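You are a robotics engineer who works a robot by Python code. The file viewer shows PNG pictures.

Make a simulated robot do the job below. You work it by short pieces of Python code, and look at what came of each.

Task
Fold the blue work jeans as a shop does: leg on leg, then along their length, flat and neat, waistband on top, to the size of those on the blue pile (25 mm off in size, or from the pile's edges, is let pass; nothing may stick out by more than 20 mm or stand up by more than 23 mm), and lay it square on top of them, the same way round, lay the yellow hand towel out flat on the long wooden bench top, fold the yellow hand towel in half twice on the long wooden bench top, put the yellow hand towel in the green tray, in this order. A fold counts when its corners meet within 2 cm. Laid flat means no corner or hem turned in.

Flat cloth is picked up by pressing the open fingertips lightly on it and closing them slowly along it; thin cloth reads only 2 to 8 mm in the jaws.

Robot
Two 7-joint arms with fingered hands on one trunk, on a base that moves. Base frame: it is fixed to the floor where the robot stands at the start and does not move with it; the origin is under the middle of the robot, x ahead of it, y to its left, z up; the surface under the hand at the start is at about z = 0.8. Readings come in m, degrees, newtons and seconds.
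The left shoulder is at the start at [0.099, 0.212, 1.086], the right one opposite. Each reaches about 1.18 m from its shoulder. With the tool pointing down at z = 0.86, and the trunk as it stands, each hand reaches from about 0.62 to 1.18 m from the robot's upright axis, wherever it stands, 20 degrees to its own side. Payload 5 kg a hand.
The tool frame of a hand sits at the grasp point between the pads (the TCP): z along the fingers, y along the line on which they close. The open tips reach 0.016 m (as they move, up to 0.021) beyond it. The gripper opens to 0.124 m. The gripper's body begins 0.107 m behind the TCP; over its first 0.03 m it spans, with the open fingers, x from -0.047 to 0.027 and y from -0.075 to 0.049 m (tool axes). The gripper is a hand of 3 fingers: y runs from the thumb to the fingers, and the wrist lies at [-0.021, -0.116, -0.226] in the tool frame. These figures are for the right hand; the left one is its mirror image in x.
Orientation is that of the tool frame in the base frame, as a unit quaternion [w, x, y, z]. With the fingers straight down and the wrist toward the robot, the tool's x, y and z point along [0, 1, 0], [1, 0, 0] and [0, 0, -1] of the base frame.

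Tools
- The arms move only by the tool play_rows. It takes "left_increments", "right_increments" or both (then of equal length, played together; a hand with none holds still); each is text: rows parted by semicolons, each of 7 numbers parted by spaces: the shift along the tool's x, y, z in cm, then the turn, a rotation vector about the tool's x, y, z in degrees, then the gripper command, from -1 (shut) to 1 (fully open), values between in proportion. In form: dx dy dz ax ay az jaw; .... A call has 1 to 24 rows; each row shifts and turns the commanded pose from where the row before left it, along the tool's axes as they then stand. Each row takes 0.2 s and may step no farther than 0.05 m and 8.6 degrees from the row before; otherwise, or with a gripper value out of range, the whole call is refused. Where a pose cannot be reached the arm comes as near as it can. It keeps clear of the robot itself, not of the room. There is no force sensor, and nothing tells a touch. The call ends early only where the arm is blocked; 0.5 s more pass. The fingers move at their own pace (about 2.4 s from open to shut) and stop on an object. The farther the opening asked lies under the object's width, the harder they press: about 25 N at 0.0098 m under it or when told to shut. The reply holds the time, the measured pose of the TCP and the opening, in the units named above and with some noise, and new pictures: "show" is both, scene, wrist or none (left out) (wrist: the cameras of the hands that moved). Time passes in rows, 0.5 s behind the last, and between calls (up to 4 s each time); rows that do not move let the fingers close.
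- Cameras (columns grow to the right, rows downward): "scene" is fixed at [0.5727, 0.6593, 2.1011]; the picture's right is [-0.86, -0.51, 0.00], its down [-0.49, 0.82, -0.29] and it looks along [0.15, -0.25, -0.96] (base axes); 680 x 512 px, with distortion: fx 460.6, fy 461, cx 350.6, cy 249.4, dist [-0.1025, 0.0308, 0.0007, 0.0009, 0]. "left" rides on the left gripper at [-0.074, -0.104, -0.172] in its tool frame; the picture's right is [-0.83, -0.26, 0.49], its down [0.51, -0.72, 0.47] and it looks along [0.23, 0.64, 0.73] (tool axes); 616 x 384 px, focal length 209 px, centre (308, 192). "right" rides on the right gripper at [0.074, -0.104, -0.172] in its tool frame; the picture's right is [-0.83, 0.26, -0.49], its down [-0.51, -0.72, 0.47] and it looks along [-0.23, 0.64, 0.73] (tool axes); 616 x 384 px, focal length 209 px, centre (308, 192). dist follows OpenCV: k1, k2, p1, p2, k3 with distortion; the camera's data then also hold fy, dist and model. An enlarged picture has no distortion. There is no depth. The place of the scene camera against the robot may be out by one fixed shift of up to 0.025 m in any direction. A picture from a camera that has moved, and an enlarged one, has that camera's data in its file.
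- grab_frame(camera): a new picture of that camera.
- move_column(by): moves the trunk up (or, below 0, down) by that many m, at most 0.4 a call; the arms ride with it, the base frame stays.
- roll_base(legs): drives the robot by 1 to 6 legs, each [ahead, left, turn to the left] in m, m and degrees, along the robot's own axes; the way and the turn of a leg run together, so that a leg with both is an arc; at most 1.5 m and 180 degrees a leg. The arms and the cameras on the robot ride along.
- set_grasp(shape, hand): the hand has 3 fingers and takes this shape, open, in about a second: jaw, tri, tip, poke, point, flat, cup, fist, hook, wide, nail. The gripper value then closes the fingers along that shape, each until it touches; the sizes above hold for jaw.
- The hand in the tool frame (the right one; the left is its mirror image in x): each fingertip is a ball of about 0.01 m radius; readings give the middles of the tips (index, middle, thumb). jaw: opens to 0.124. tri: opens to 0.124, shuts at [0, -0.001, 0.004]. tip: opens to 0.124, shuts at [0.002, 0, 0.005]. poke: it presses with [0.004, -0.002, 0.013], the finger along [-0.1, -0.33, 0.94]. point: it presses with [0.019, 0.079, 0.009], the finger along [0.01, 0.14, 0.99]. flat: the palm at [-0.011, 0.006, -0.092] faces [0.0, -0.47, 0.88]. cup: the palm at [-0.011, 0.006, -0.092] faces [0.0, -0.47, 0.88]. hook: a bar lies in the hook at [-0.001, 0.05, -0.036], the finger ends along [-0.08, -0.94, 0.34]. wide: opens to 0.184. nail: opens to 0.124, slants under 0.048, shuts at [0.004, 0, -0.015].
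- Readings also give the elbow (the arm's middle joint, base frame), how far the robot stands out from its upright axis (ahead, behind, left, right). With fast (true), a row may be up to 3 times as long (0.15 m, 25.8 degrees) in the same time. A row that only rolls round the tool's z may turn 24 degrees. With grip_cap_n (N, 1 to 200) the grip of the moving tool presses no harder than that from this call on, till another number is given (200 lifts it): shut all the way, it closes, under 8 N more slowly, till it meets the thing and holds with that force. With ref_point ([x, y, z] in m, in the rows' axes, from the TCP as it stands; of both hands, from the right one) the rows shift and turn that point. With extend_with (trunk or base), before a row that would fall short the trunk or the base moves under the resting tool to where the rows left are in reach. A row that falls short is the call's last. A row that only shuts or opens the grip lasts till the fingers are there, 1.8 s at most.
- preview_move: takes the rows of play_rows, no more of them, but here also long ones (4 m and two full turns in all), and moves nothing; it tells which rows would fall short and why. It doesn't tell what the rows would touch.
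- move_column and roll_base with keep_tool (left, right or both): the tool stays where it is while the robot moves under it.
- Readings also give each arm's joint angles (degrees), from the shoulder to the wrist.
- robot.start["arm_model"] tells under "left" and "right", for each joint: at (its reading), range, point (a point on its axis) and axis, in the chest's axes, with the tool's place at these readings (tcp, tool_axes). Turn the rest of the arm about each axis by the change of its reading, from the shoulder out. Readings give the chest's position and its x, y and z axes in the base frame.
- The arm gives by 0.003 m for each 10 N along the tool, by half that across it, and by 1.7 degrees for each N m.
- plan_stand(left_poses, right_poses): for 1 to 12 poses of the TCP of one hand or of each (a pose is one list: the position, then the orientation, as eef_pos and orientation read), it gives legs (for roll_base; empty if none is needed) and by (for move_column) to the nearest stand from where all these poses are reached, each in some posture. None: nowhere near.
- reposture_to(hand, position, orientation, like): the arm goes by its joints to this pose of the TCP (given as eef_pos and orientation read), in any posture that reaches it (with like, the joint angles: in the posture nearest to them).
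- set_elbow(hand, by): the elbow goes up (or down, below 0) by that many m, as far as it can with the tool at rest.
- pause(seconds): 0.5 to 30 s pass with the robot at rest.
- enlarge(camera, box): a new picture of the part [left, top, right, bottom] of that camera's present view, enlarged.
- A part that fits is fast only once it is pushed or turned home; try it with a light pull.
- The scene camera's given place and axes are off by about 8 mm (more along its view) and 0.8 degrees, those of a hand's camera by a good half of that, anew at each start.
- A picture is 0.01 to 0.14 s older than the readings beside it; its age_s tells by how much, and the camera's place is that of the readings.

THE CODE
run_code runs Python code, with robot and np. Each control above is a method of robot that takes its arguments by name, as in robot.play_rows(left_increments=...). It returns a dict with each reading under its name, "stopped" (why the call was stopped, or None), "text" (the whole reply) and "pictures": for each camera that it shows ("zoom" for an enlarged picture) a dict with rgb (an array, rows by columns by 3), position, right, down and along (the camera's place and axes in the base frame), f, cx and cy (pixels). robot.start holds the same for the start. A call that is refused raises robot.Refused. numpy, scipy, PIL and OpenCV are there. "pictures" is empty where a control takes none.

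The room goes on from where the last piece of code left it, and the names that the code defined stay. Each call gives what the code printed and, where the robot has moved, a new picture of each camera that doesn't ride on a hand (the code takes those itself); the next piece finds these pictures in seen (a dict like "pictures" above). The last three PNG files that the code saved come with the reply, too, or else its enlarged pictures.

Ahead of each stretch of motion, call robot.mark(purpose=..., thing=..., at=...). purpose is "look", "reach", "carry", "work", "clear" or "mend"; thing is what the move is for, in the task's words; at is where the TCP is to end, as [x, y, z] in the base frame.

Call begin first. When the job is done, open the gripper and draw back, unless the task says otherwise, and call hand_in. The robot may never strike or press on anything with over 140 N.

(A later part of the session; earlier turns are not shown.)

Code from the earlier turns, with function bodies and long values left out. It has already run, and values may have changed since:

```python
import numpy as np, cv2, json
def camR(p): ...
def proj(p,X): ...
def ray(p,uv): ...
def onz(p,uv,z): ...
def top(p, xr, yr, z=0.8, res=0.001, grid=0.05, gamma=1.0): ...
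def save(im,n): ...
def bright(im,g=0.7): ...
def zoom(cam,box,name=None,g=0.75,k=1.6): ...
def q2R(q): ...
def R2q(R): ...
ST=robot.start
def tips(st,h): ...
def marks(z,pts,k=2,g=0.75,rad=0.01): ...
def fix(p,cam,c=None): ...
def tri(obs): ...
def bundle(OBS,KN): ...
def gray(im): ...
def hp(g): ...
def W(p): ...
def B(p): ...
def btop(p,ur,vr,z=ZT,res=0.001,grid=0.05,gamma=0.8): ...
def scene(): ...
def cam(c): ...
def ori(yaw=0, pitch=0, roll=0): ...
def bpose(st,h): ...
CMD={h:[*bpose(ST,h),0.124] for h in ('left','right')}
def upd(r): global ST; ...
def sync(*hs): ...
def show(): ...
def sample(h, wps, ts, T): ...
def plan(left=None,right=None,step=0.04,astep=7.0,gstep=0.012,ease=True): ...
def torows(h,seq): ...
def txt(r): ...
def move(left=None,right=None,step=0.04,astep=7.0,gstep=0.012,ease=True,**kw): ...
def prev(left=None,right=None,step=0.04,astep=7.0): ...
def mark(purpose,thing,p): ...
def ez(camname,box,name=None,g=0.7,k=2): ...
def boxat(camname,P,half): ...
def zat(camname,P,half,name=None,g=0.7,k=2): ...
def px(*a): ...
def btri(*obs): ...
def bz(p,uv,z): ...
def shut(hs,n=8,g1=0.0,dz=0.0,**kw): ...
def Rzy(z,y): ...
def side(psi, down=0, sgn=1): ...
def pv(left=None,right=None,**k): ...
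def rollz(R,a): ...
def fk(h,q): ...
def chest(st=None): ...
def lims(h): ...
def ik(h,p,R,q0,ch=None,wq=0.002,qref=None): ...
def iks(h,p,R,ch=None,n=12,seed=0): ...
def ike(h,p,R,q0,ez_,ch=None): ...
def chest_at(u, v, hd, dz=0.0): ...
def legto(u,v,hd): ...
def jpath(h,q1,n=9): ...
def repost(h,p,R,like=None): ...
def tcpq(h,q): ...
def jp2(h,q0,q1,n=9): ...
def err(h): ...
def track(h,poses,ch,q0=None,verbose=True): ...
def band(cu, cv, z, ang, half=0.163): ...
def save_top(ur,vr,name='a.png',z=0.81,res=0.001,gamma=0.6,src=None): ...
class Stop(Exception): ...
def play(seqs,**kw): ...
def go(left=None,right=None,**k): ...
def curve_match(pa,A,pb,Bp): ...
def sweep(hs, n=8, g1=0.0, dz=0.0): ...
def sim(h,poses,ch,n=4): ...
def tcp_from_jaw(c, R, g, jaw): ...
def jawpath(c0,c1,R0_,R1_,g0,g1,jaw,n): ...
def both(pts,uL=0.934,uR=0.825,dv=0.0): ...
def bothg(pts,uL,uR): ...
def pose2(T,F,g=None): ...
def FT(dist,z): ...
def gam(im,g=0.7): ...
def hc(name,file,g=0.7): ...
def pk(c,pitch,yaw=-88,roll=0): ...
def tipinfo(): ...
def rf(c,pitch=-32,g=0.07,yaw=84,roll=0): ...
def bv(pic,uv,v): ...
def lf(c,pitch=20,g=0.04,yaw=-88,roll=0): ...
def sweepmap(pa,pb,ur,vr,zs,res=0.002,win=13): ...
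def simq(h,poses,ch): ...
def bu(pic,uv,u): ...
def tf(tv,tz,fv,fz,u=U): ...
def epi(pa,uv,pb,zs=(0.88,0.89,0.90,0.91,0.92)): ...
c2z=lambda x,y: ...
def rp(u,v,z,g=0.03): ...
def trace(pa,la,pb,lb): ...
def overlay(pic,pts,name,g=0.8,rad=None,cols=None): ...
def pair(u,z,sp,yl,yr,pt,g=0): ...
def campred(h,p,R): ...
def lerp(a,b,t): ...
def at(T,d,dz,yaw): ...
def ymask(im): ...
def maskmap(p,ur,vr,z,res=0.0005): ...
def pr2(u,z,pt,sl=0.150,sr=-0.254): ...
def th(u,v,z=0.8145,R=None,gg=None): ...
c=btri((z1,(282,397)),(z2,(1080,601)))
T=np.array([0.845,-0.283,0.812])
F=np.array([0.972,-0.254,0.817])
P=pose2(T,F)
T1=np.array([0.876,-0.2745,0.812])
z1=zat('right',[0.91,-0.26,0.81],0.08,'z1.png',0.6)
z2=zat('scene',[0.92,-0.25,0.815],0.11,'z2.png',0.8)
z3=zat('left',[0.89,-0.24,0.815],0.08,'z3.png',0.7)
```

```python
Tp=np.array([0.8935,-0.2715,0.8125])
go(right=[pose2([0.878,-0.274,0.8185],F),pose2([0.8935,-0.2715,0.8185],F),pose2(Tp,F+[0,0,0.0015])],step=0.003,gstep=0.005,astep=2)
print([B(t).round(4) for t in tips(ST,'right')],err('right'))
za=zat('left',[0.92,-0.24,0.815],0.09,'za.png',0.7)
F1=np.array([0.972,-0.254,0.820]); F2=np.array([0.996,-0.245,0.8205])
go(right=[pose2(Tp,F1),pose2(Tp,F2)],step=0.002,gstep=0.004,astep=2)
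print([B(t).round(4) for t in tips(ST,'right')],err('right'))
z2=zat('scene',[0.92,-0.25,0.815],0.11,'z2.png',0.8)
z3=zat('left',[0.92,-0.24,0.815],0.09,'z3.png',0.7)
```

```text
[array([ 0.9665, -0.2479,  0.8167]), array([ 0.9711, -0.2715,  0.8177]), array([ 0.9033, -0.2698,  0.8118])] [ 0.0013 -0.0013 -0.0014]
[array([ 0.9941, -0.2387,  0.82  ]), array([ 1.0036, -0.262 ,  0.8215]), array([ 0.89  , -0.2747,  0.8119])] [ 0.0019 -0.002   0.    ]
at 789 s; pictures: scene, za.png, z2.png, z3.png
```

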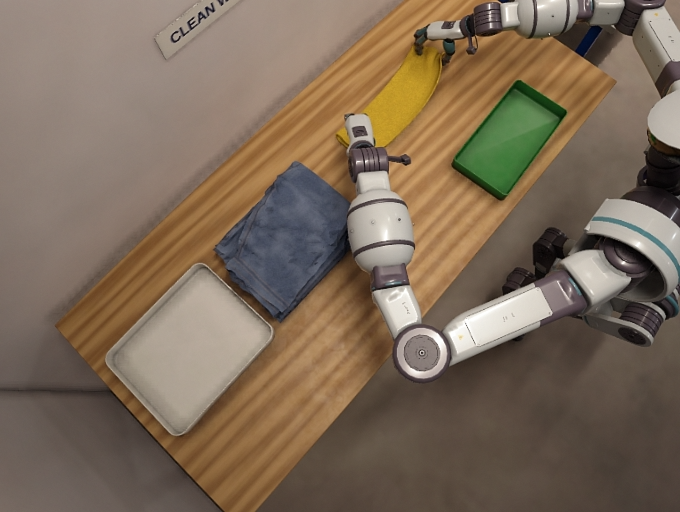

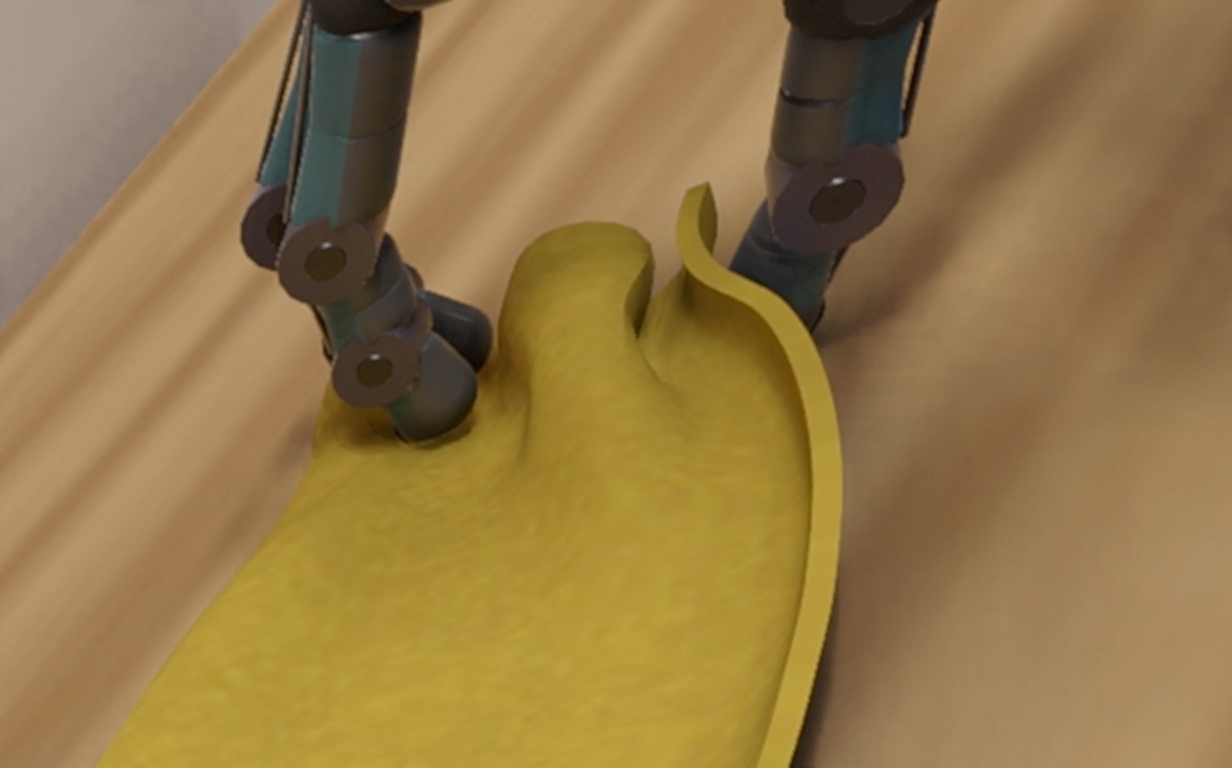

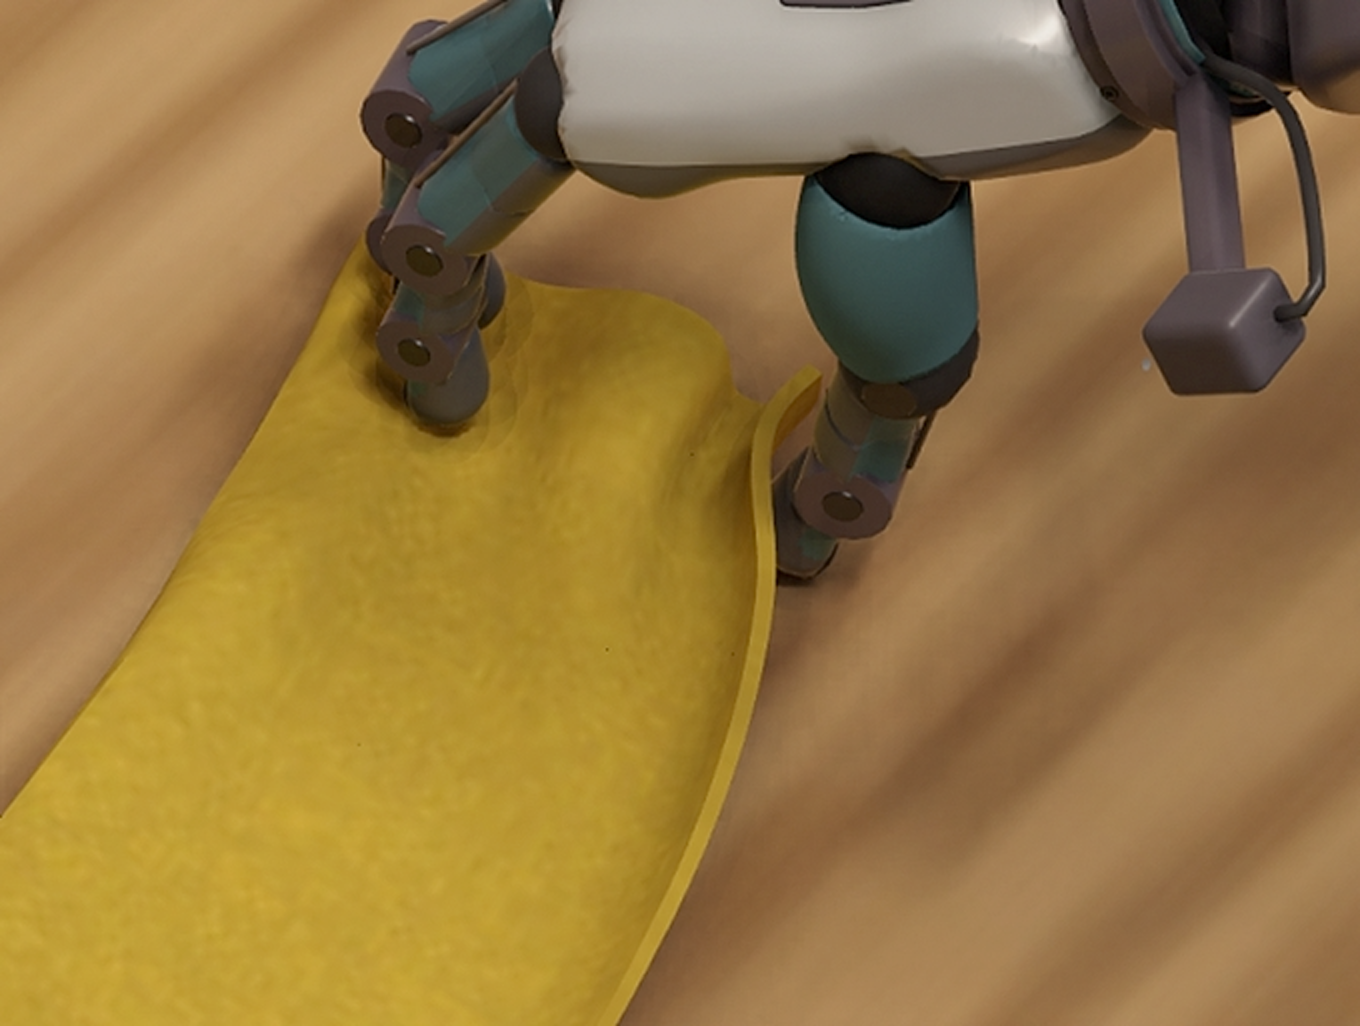

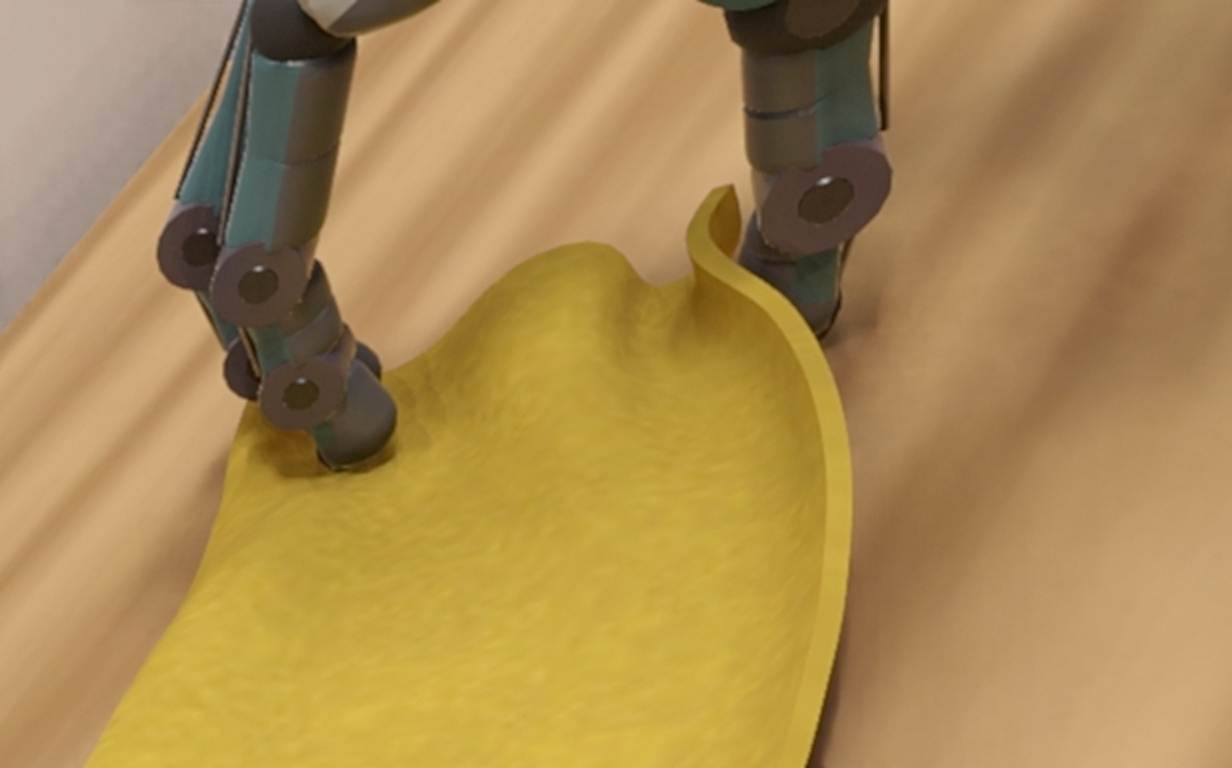

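```python
z1=zat('right',[0.895,-0.245,0.81],0.06,'z1.png',0.5)
z5=zat('left',[0.88,-0.15,0.81],0.12,'z5.png',0.6)
zs=zat('scene',[0.9,-0.04,0.82],0.25,'zs.png',0.9)
```

```text
at 789 s; pictures: z1.png, z5.png, zs.png
```

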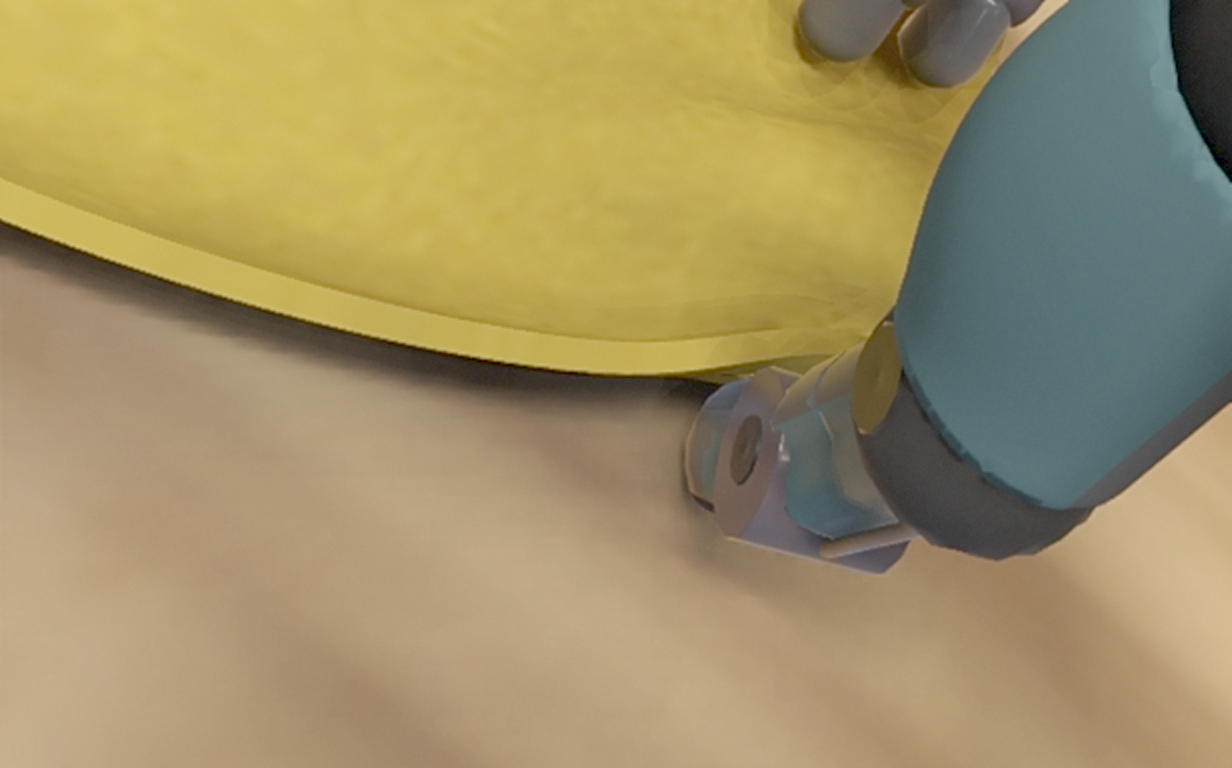

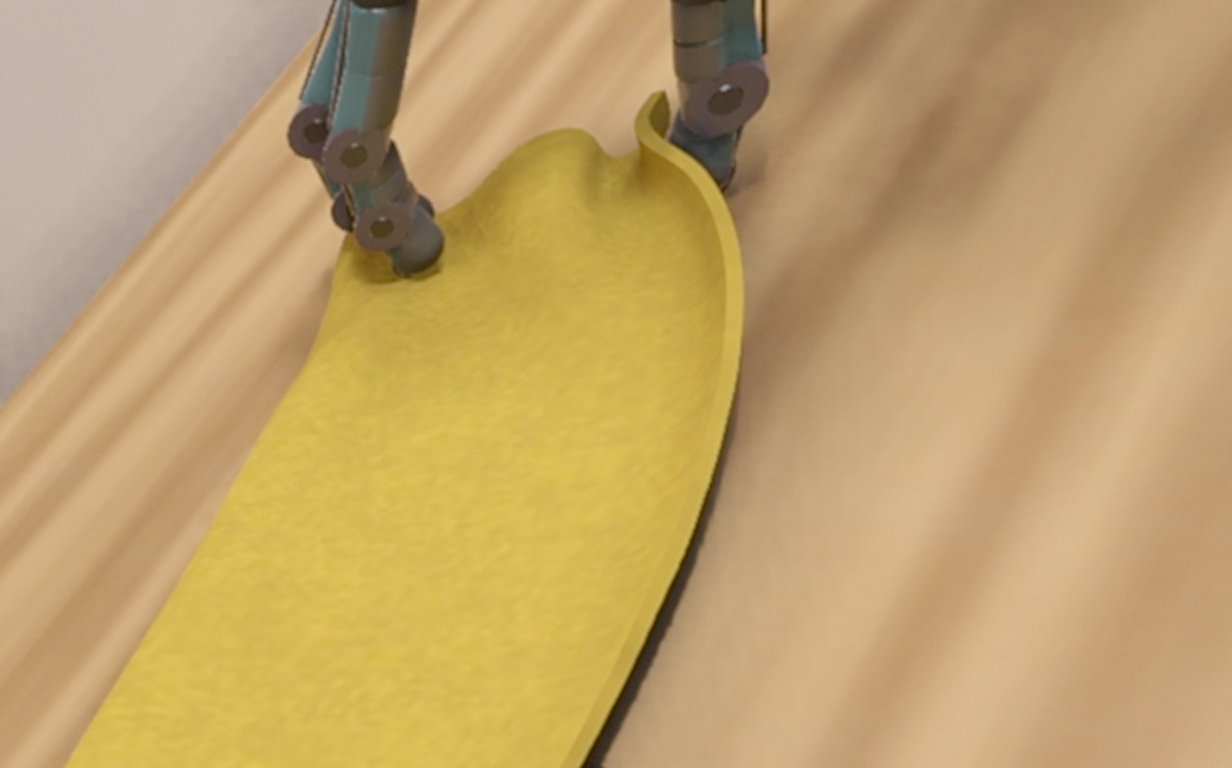

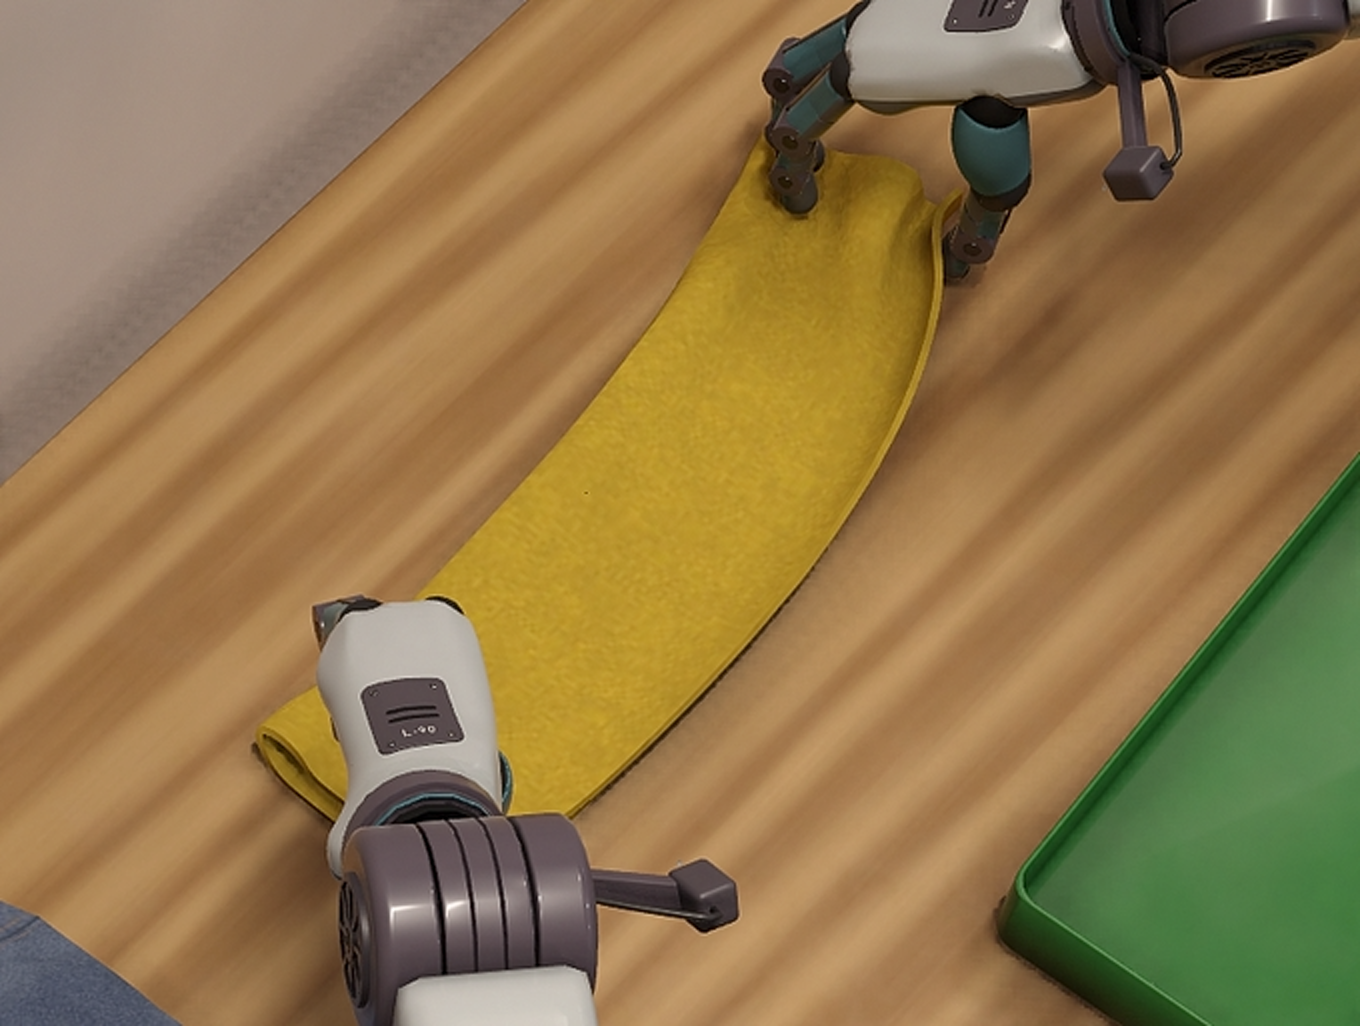

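```python
Ta=np.array([0.889,-0.278,0.8135]); Tb=np.array([0.890,-0.279,0.821])
mark('mend','yellow hand towel',[0.9,-0.28,0.825])
go(right=[pose2(Ta,[0.992,-0.250,0.842]),pose2(Tb,[0.945,-0.266,0.842]),pose2(Tb,[0.920,-0.273,0.828])],step=0.008,gstep=0.012,astep=5)
P=pose2(Tb,[0.9105,-0.275,0.8245]); go(right=[(P[0],P[1],0)],step=0.003,gstep=0.005)
play({'right':[CMD['right']]*2})
print([B(t).round(4) for t in tips(ST,'right')],err('right')); show()
za=zat('left',[0.90,-0.26,0.82],0.07,'za.png',0.7)
go(right=[(np.array([0.915,-0.28,0.85]),ori(15,5),0),(np.array([0.945,-0.285,0.885]),ori(18,0),0)],step=0.01)
show()
z1=zat('right',[0.91,-0.26,0.82],0.09,'z1.png',0.5)
z2=zat('scene',[0.92,-0.25,0.815],0.11,'z2.png',0.8)
```

```text
[array([ 0.9052, -0.2675,  0.8191]), array([ 0.9069, -0.2931,  0.8199]), array([ 0.8906, -0.28  ,  0.8162])] [ 0.0007 -0.0009 -0.0028]
left p [0.8612 0.2216 0.9502] err [1.2 1.6 0.2] ang 0.3 open 0.0398 q [108.6, 68.3, -79.9, 109.1, 79.1, -38.2, 7.7] elb [0.37 0.59 1.14]
right p [ 0.8999 -0.2781  0.8238] err [ 0.7 -0.9 -2.8] ang 0.4 open 0.0 q [97.2, 58.6, -80.8, 109.4, 31.6, -48.0, 59.2] elb [ 0.44 -0.65  1.07]
base [ 0.0916 -0.0534] 0.7000000000000011 trunk [-0.374, 0.189] t 794.0 stopped None
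left p [0.8612 0.2215 0.9502] err [1.2 1.5 0.2] ang 0.2 open 0.0398 q [108.8, 68.4, -79.8, 109.2, 79.2, -38.4, 7.8] elb [0.37 0.59 1.14]
right p [ 0.9455 -0.2852  0.8835] err [ 0.5 -0.2 -1.5] ang 0.1 open 0.0 q [110.4, 52.1, -83.1, 95.0, 65.0, -55.9, 31.1] elb [ 0.5  -0.62  1.12]
base [ 0.0916 -0.0535] 0.7000000000000011 trunk [-0.374, 0.189] t 796.2 stopped None
at 796 s; pictures: scene, za.png, z1.png, z2.png
```

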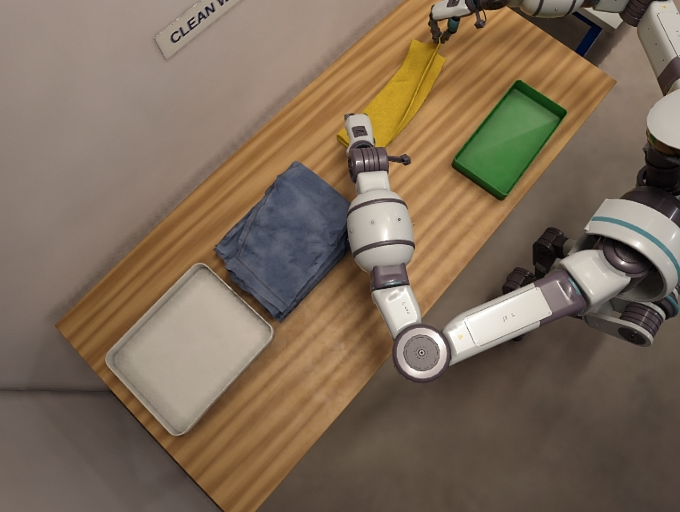

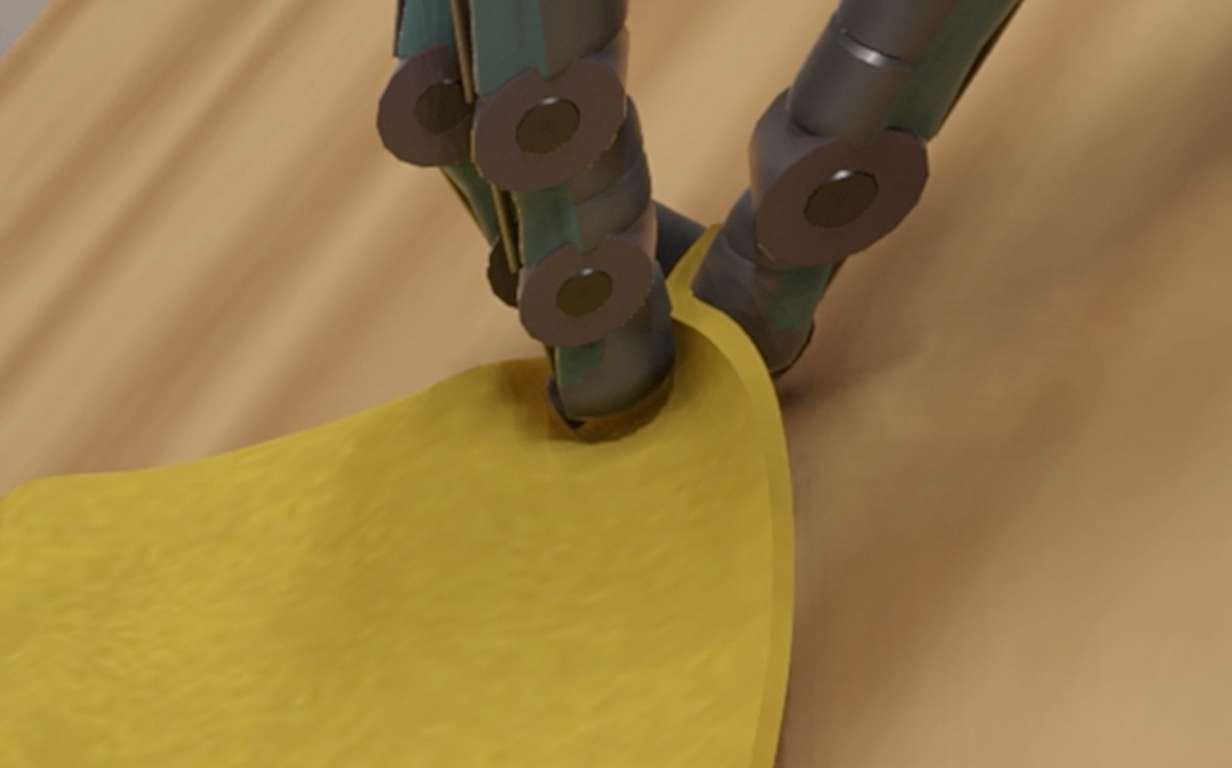

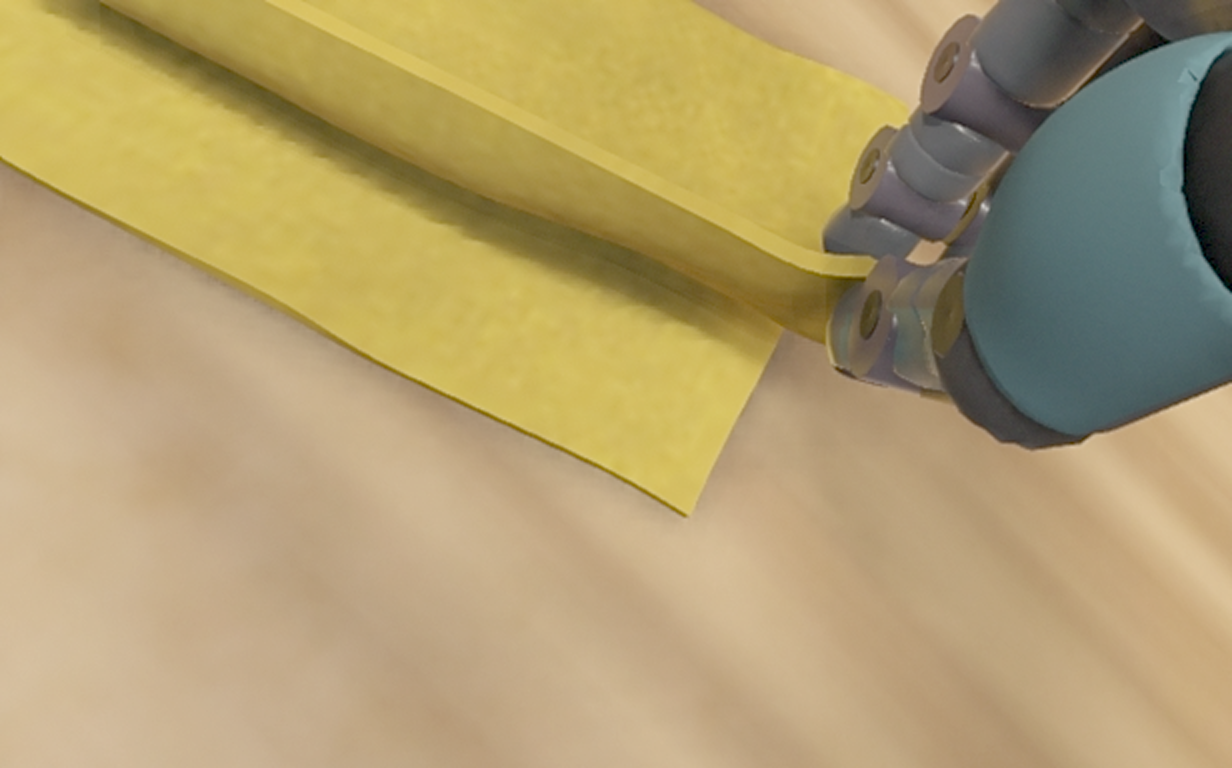

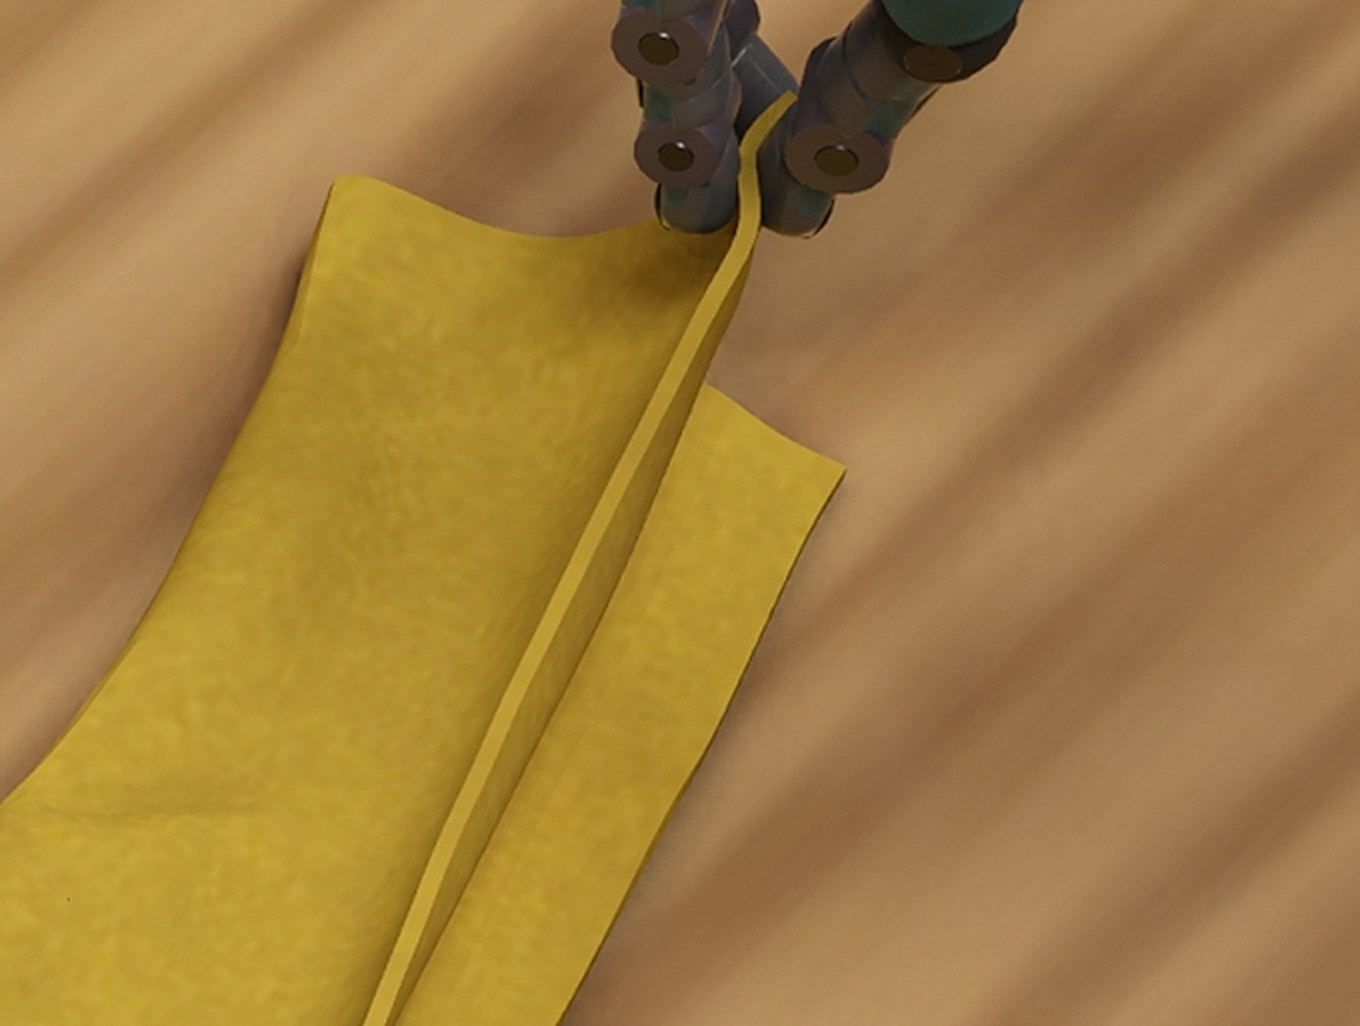

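```python
cb=btri((z1,(690,514)),(z2,(846,466))); print('bottom corner',cb)
for q in [(770,620),(700,765),(570,1000),(705,385)]: print(q,bz(z2,q,0.805).round(4))
z3=zat('left',[0.95,-0.26,0.85],0.09,'z3.png',0.7)
zs=zat('scene',[0.9,-0.04,0.82],0.25,'zs.png',0.9)
print([B(t).round(4) for t in tips(ST,'right')])
```

```text
bottom corner (array([ 0.9039, -0.2934,  0.8098]), [array([-1.,  1.]), array([-1., -1.])])
(770, 620) [ 0.8919 -0.2519  0.805 ]
(700, 765) [ 0.8792 -0.2101  0.805 ]
(570, 1000) [ 0.8619 -0.1412  0.805 ]
(705, 385) [ 0.9439 -0.2931  0.805 ]
[array([ 0.9482, -0.2746,  0.8771]), array([ 0.953 , -0.2997,  0.8787]), array([ 0.9348, -0.2886,  0.8786])]
at 796 s; pictures: z3.png, zs.png
```

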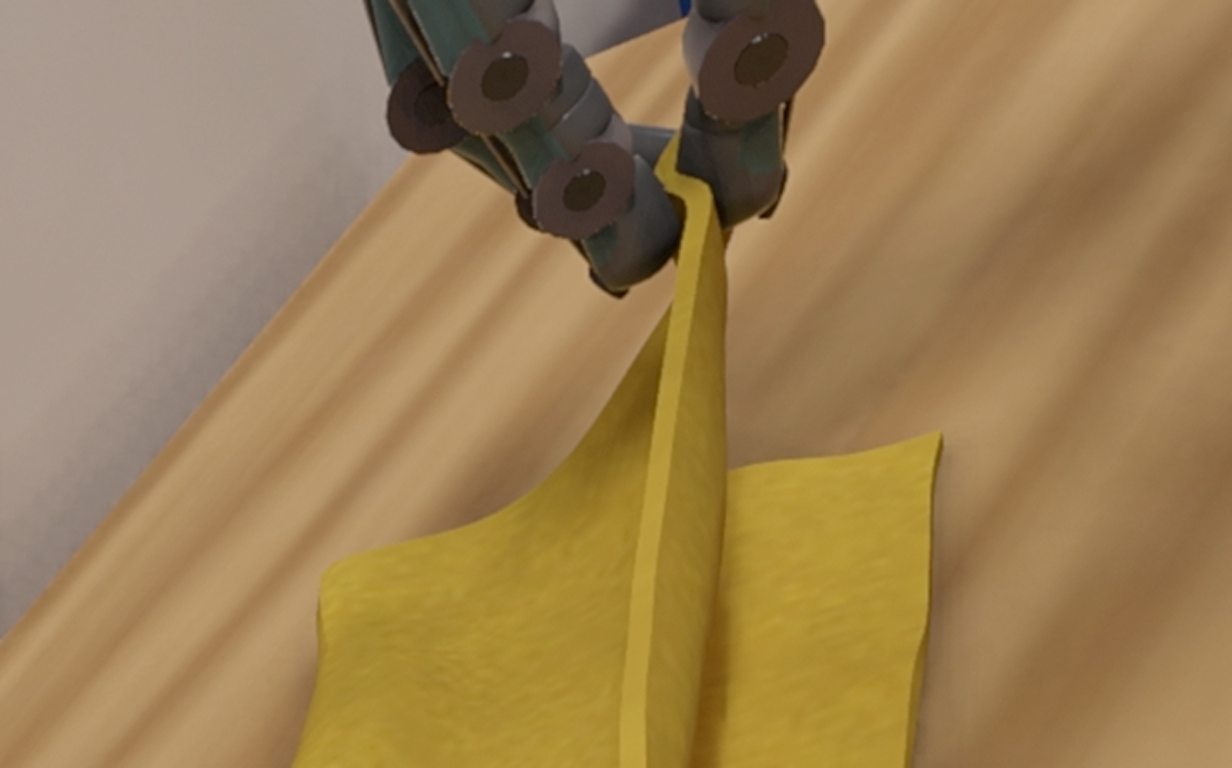

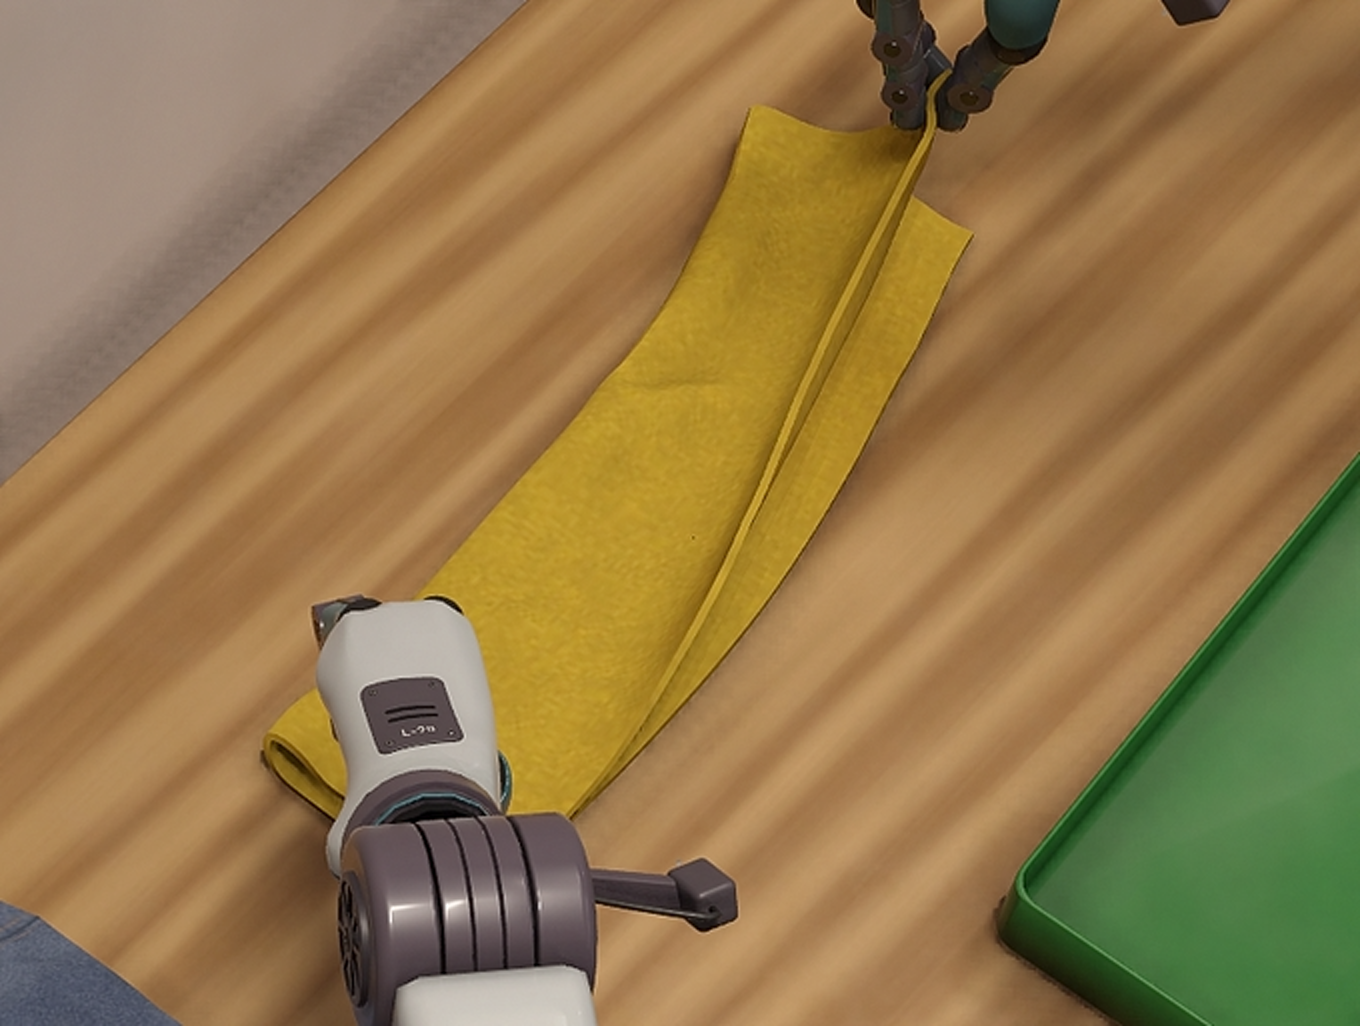

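```python
print('top hem at grip',btri((z3,(665,175)),(z2,(748,165))),'corner ray',bz(z2,(790,93),0.889).round(4))
Rd=ori(15,20)
mark('work','yellow hand towel',[0.86,-0.28,0.82])
go(right=[(np.array([0.925,-0.281,0.85]),ori(16,12),0),(np.array([0.9165,-0.280,0.8235]),Rd,0)],step=0.01)
t=[B(x) for x in tips(ST,'right')]; print([x.round(4) for x in t],err('right'))
za=zat('left',[0.94,-0.26,0.82],0.09,'za.png',0.7)
Fp=np.array([0.9255,-0.2775,0.8175])
def fpose(F,yaw,pt,g): 
    R=ori(yaw,pt); return (tcp_from_jaw(F,R,g,'f'),R,g)
go(right=[fpose(Fp,15,8,0.012),fpose(Fp,15,-3,0.03),fpose(Fp,15,-6,0.05)],step=0.006,gstep=0.008,astep=4)
print([B(x).round(4) for x in tips(ST,'right')],err('right'))
z1=zat('right',[0.92,-0.26,0.81],0.07,'z1.png',0.5)
z2=zat('scene',[0.94,-0.25,0.815],0.11,'z2.png',0.8)
```

```text
top hem at grip (array([ 0.9417, -0.281 ,  0.8858]), [array([ 0., -0.]), array([-1., -1.])]) corner ray [ 0.9455 -0.2998  0.889 ]
[array([ 0.9219, -0.2697,  0.8181]), array([ 0.9252, -0.2951,  0.8185]), array([ 0.9084, -0.2829,  0.8137])] [ 0.0004 -0.0007 -0.0014]
[array([ 0.9291, -0.269 ,  0.817 ]), array([ 0.9289, -0.2956,  0.8165]), array([ 0.8587, -0.2973,  0.8242])] [ 0.0003 -0.002  -0.0017]
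at 801 s; pictures: scene, za.png, z1.png, z2.png
```

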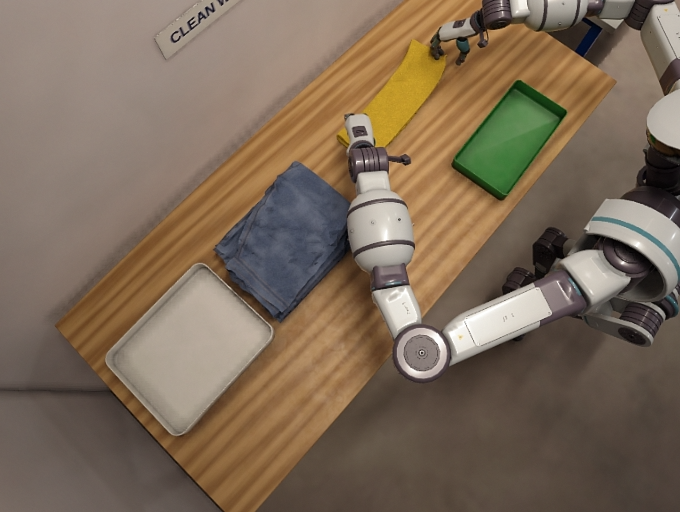

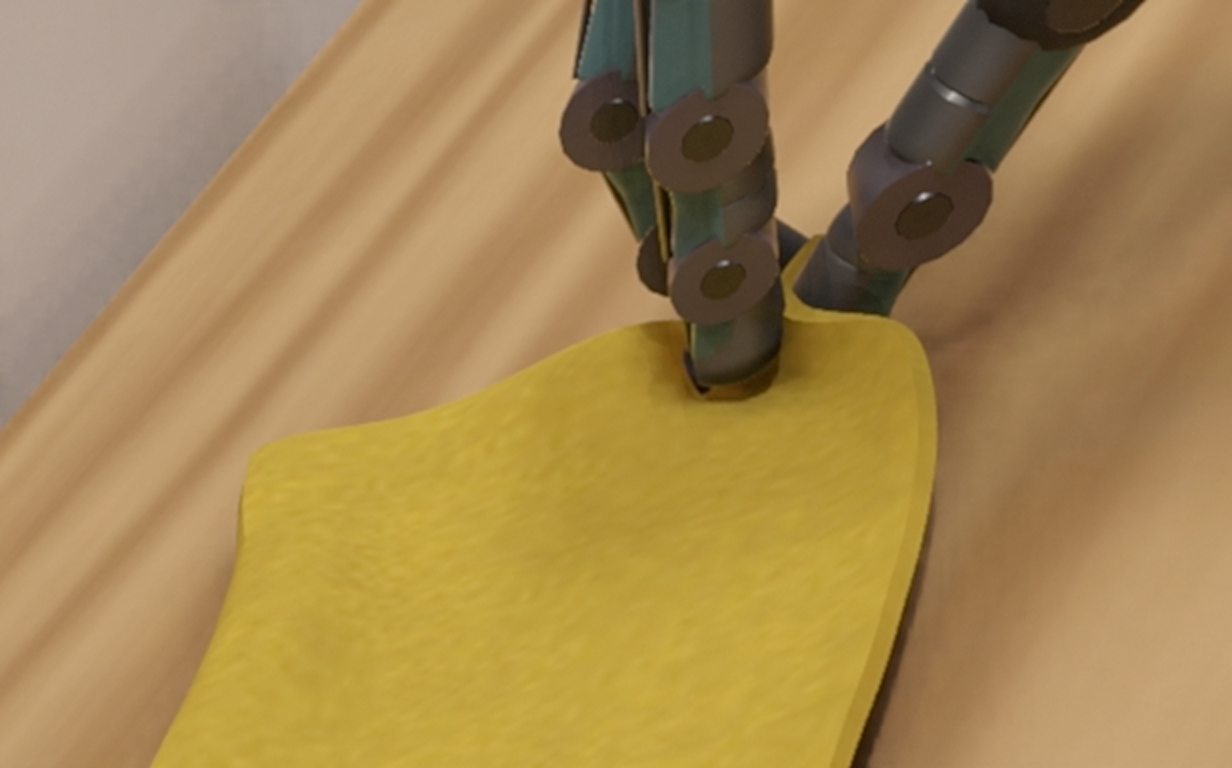

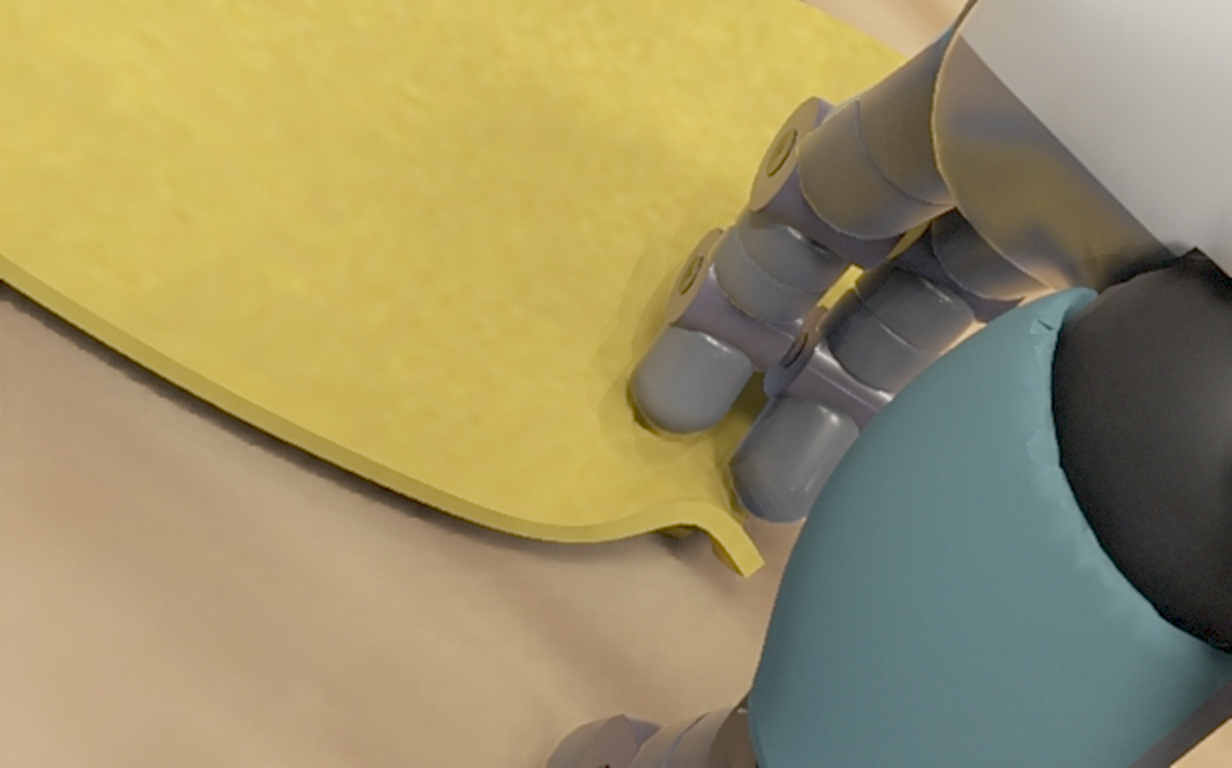

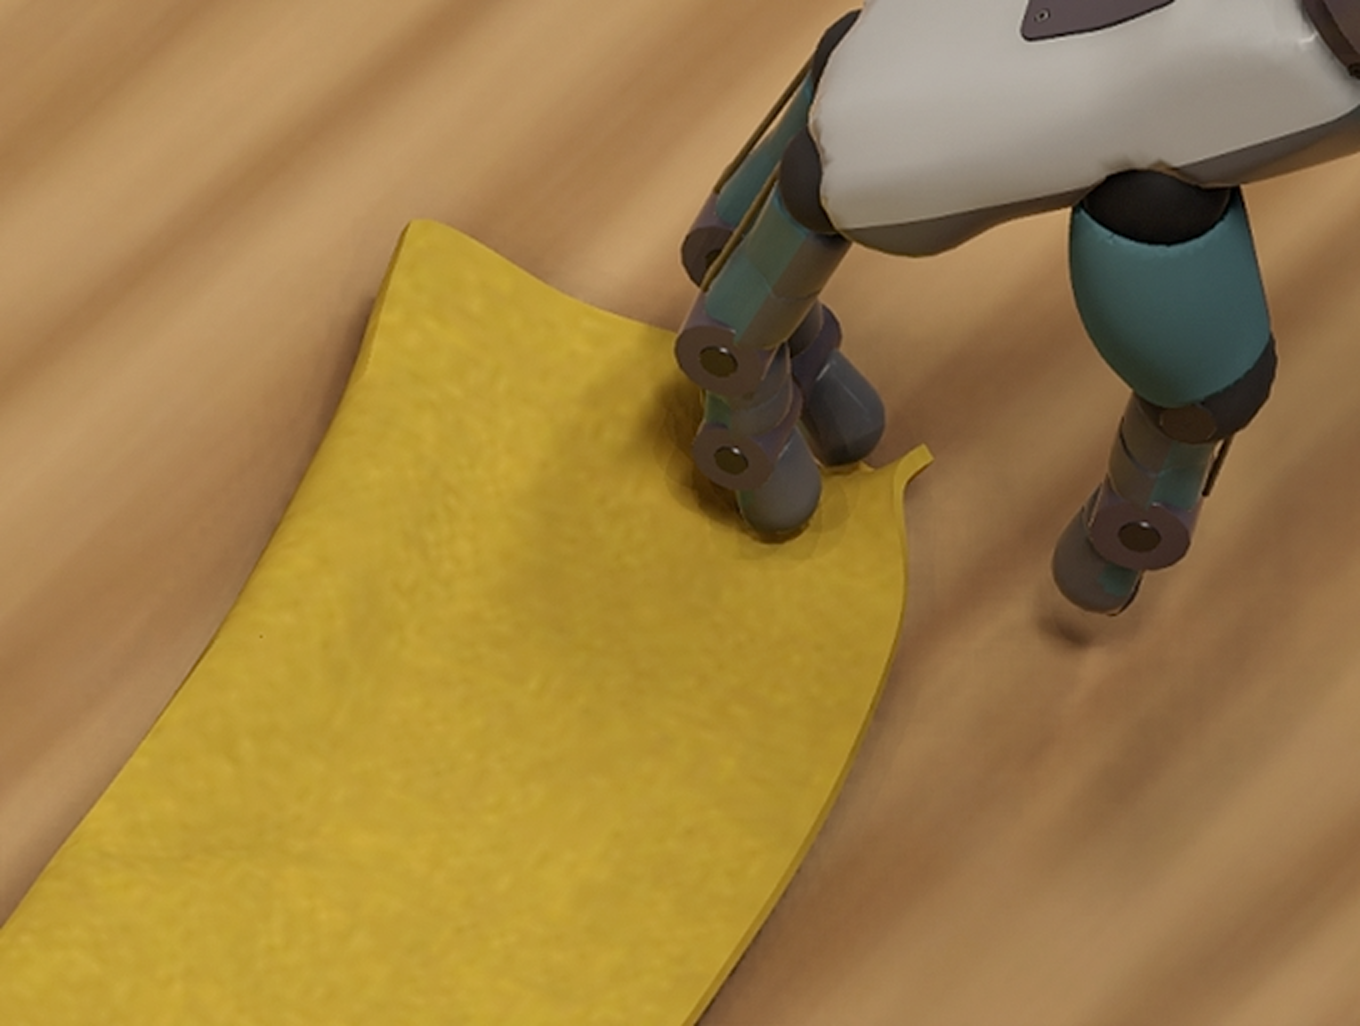

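```python
z4=zat('right',[0.908,-0.283,0.81],0.022,'z4.png',0.4)
z5=zat('scene',[0.915,-0.285,0.81],0.04,'z5.png',0.7)
print('top corner',btri((z1,(755,568)),(z2,(927,452))))
print('fold end',bz(z2,(412,222),0.82).round(4))
print(bz(z1,(680,536),0.802).round(4))
```

```text
top corner (array([ 0.9071, -0.2972,  0.8209]), [array([ 8., -4.]), array([1., 6.])])
fold end [ 1.0382 -0.2695  0.82  ]
[ 0.9111 -0.2873  0.802 ]
at 801 s; pictures: z4.png, z5.png
```

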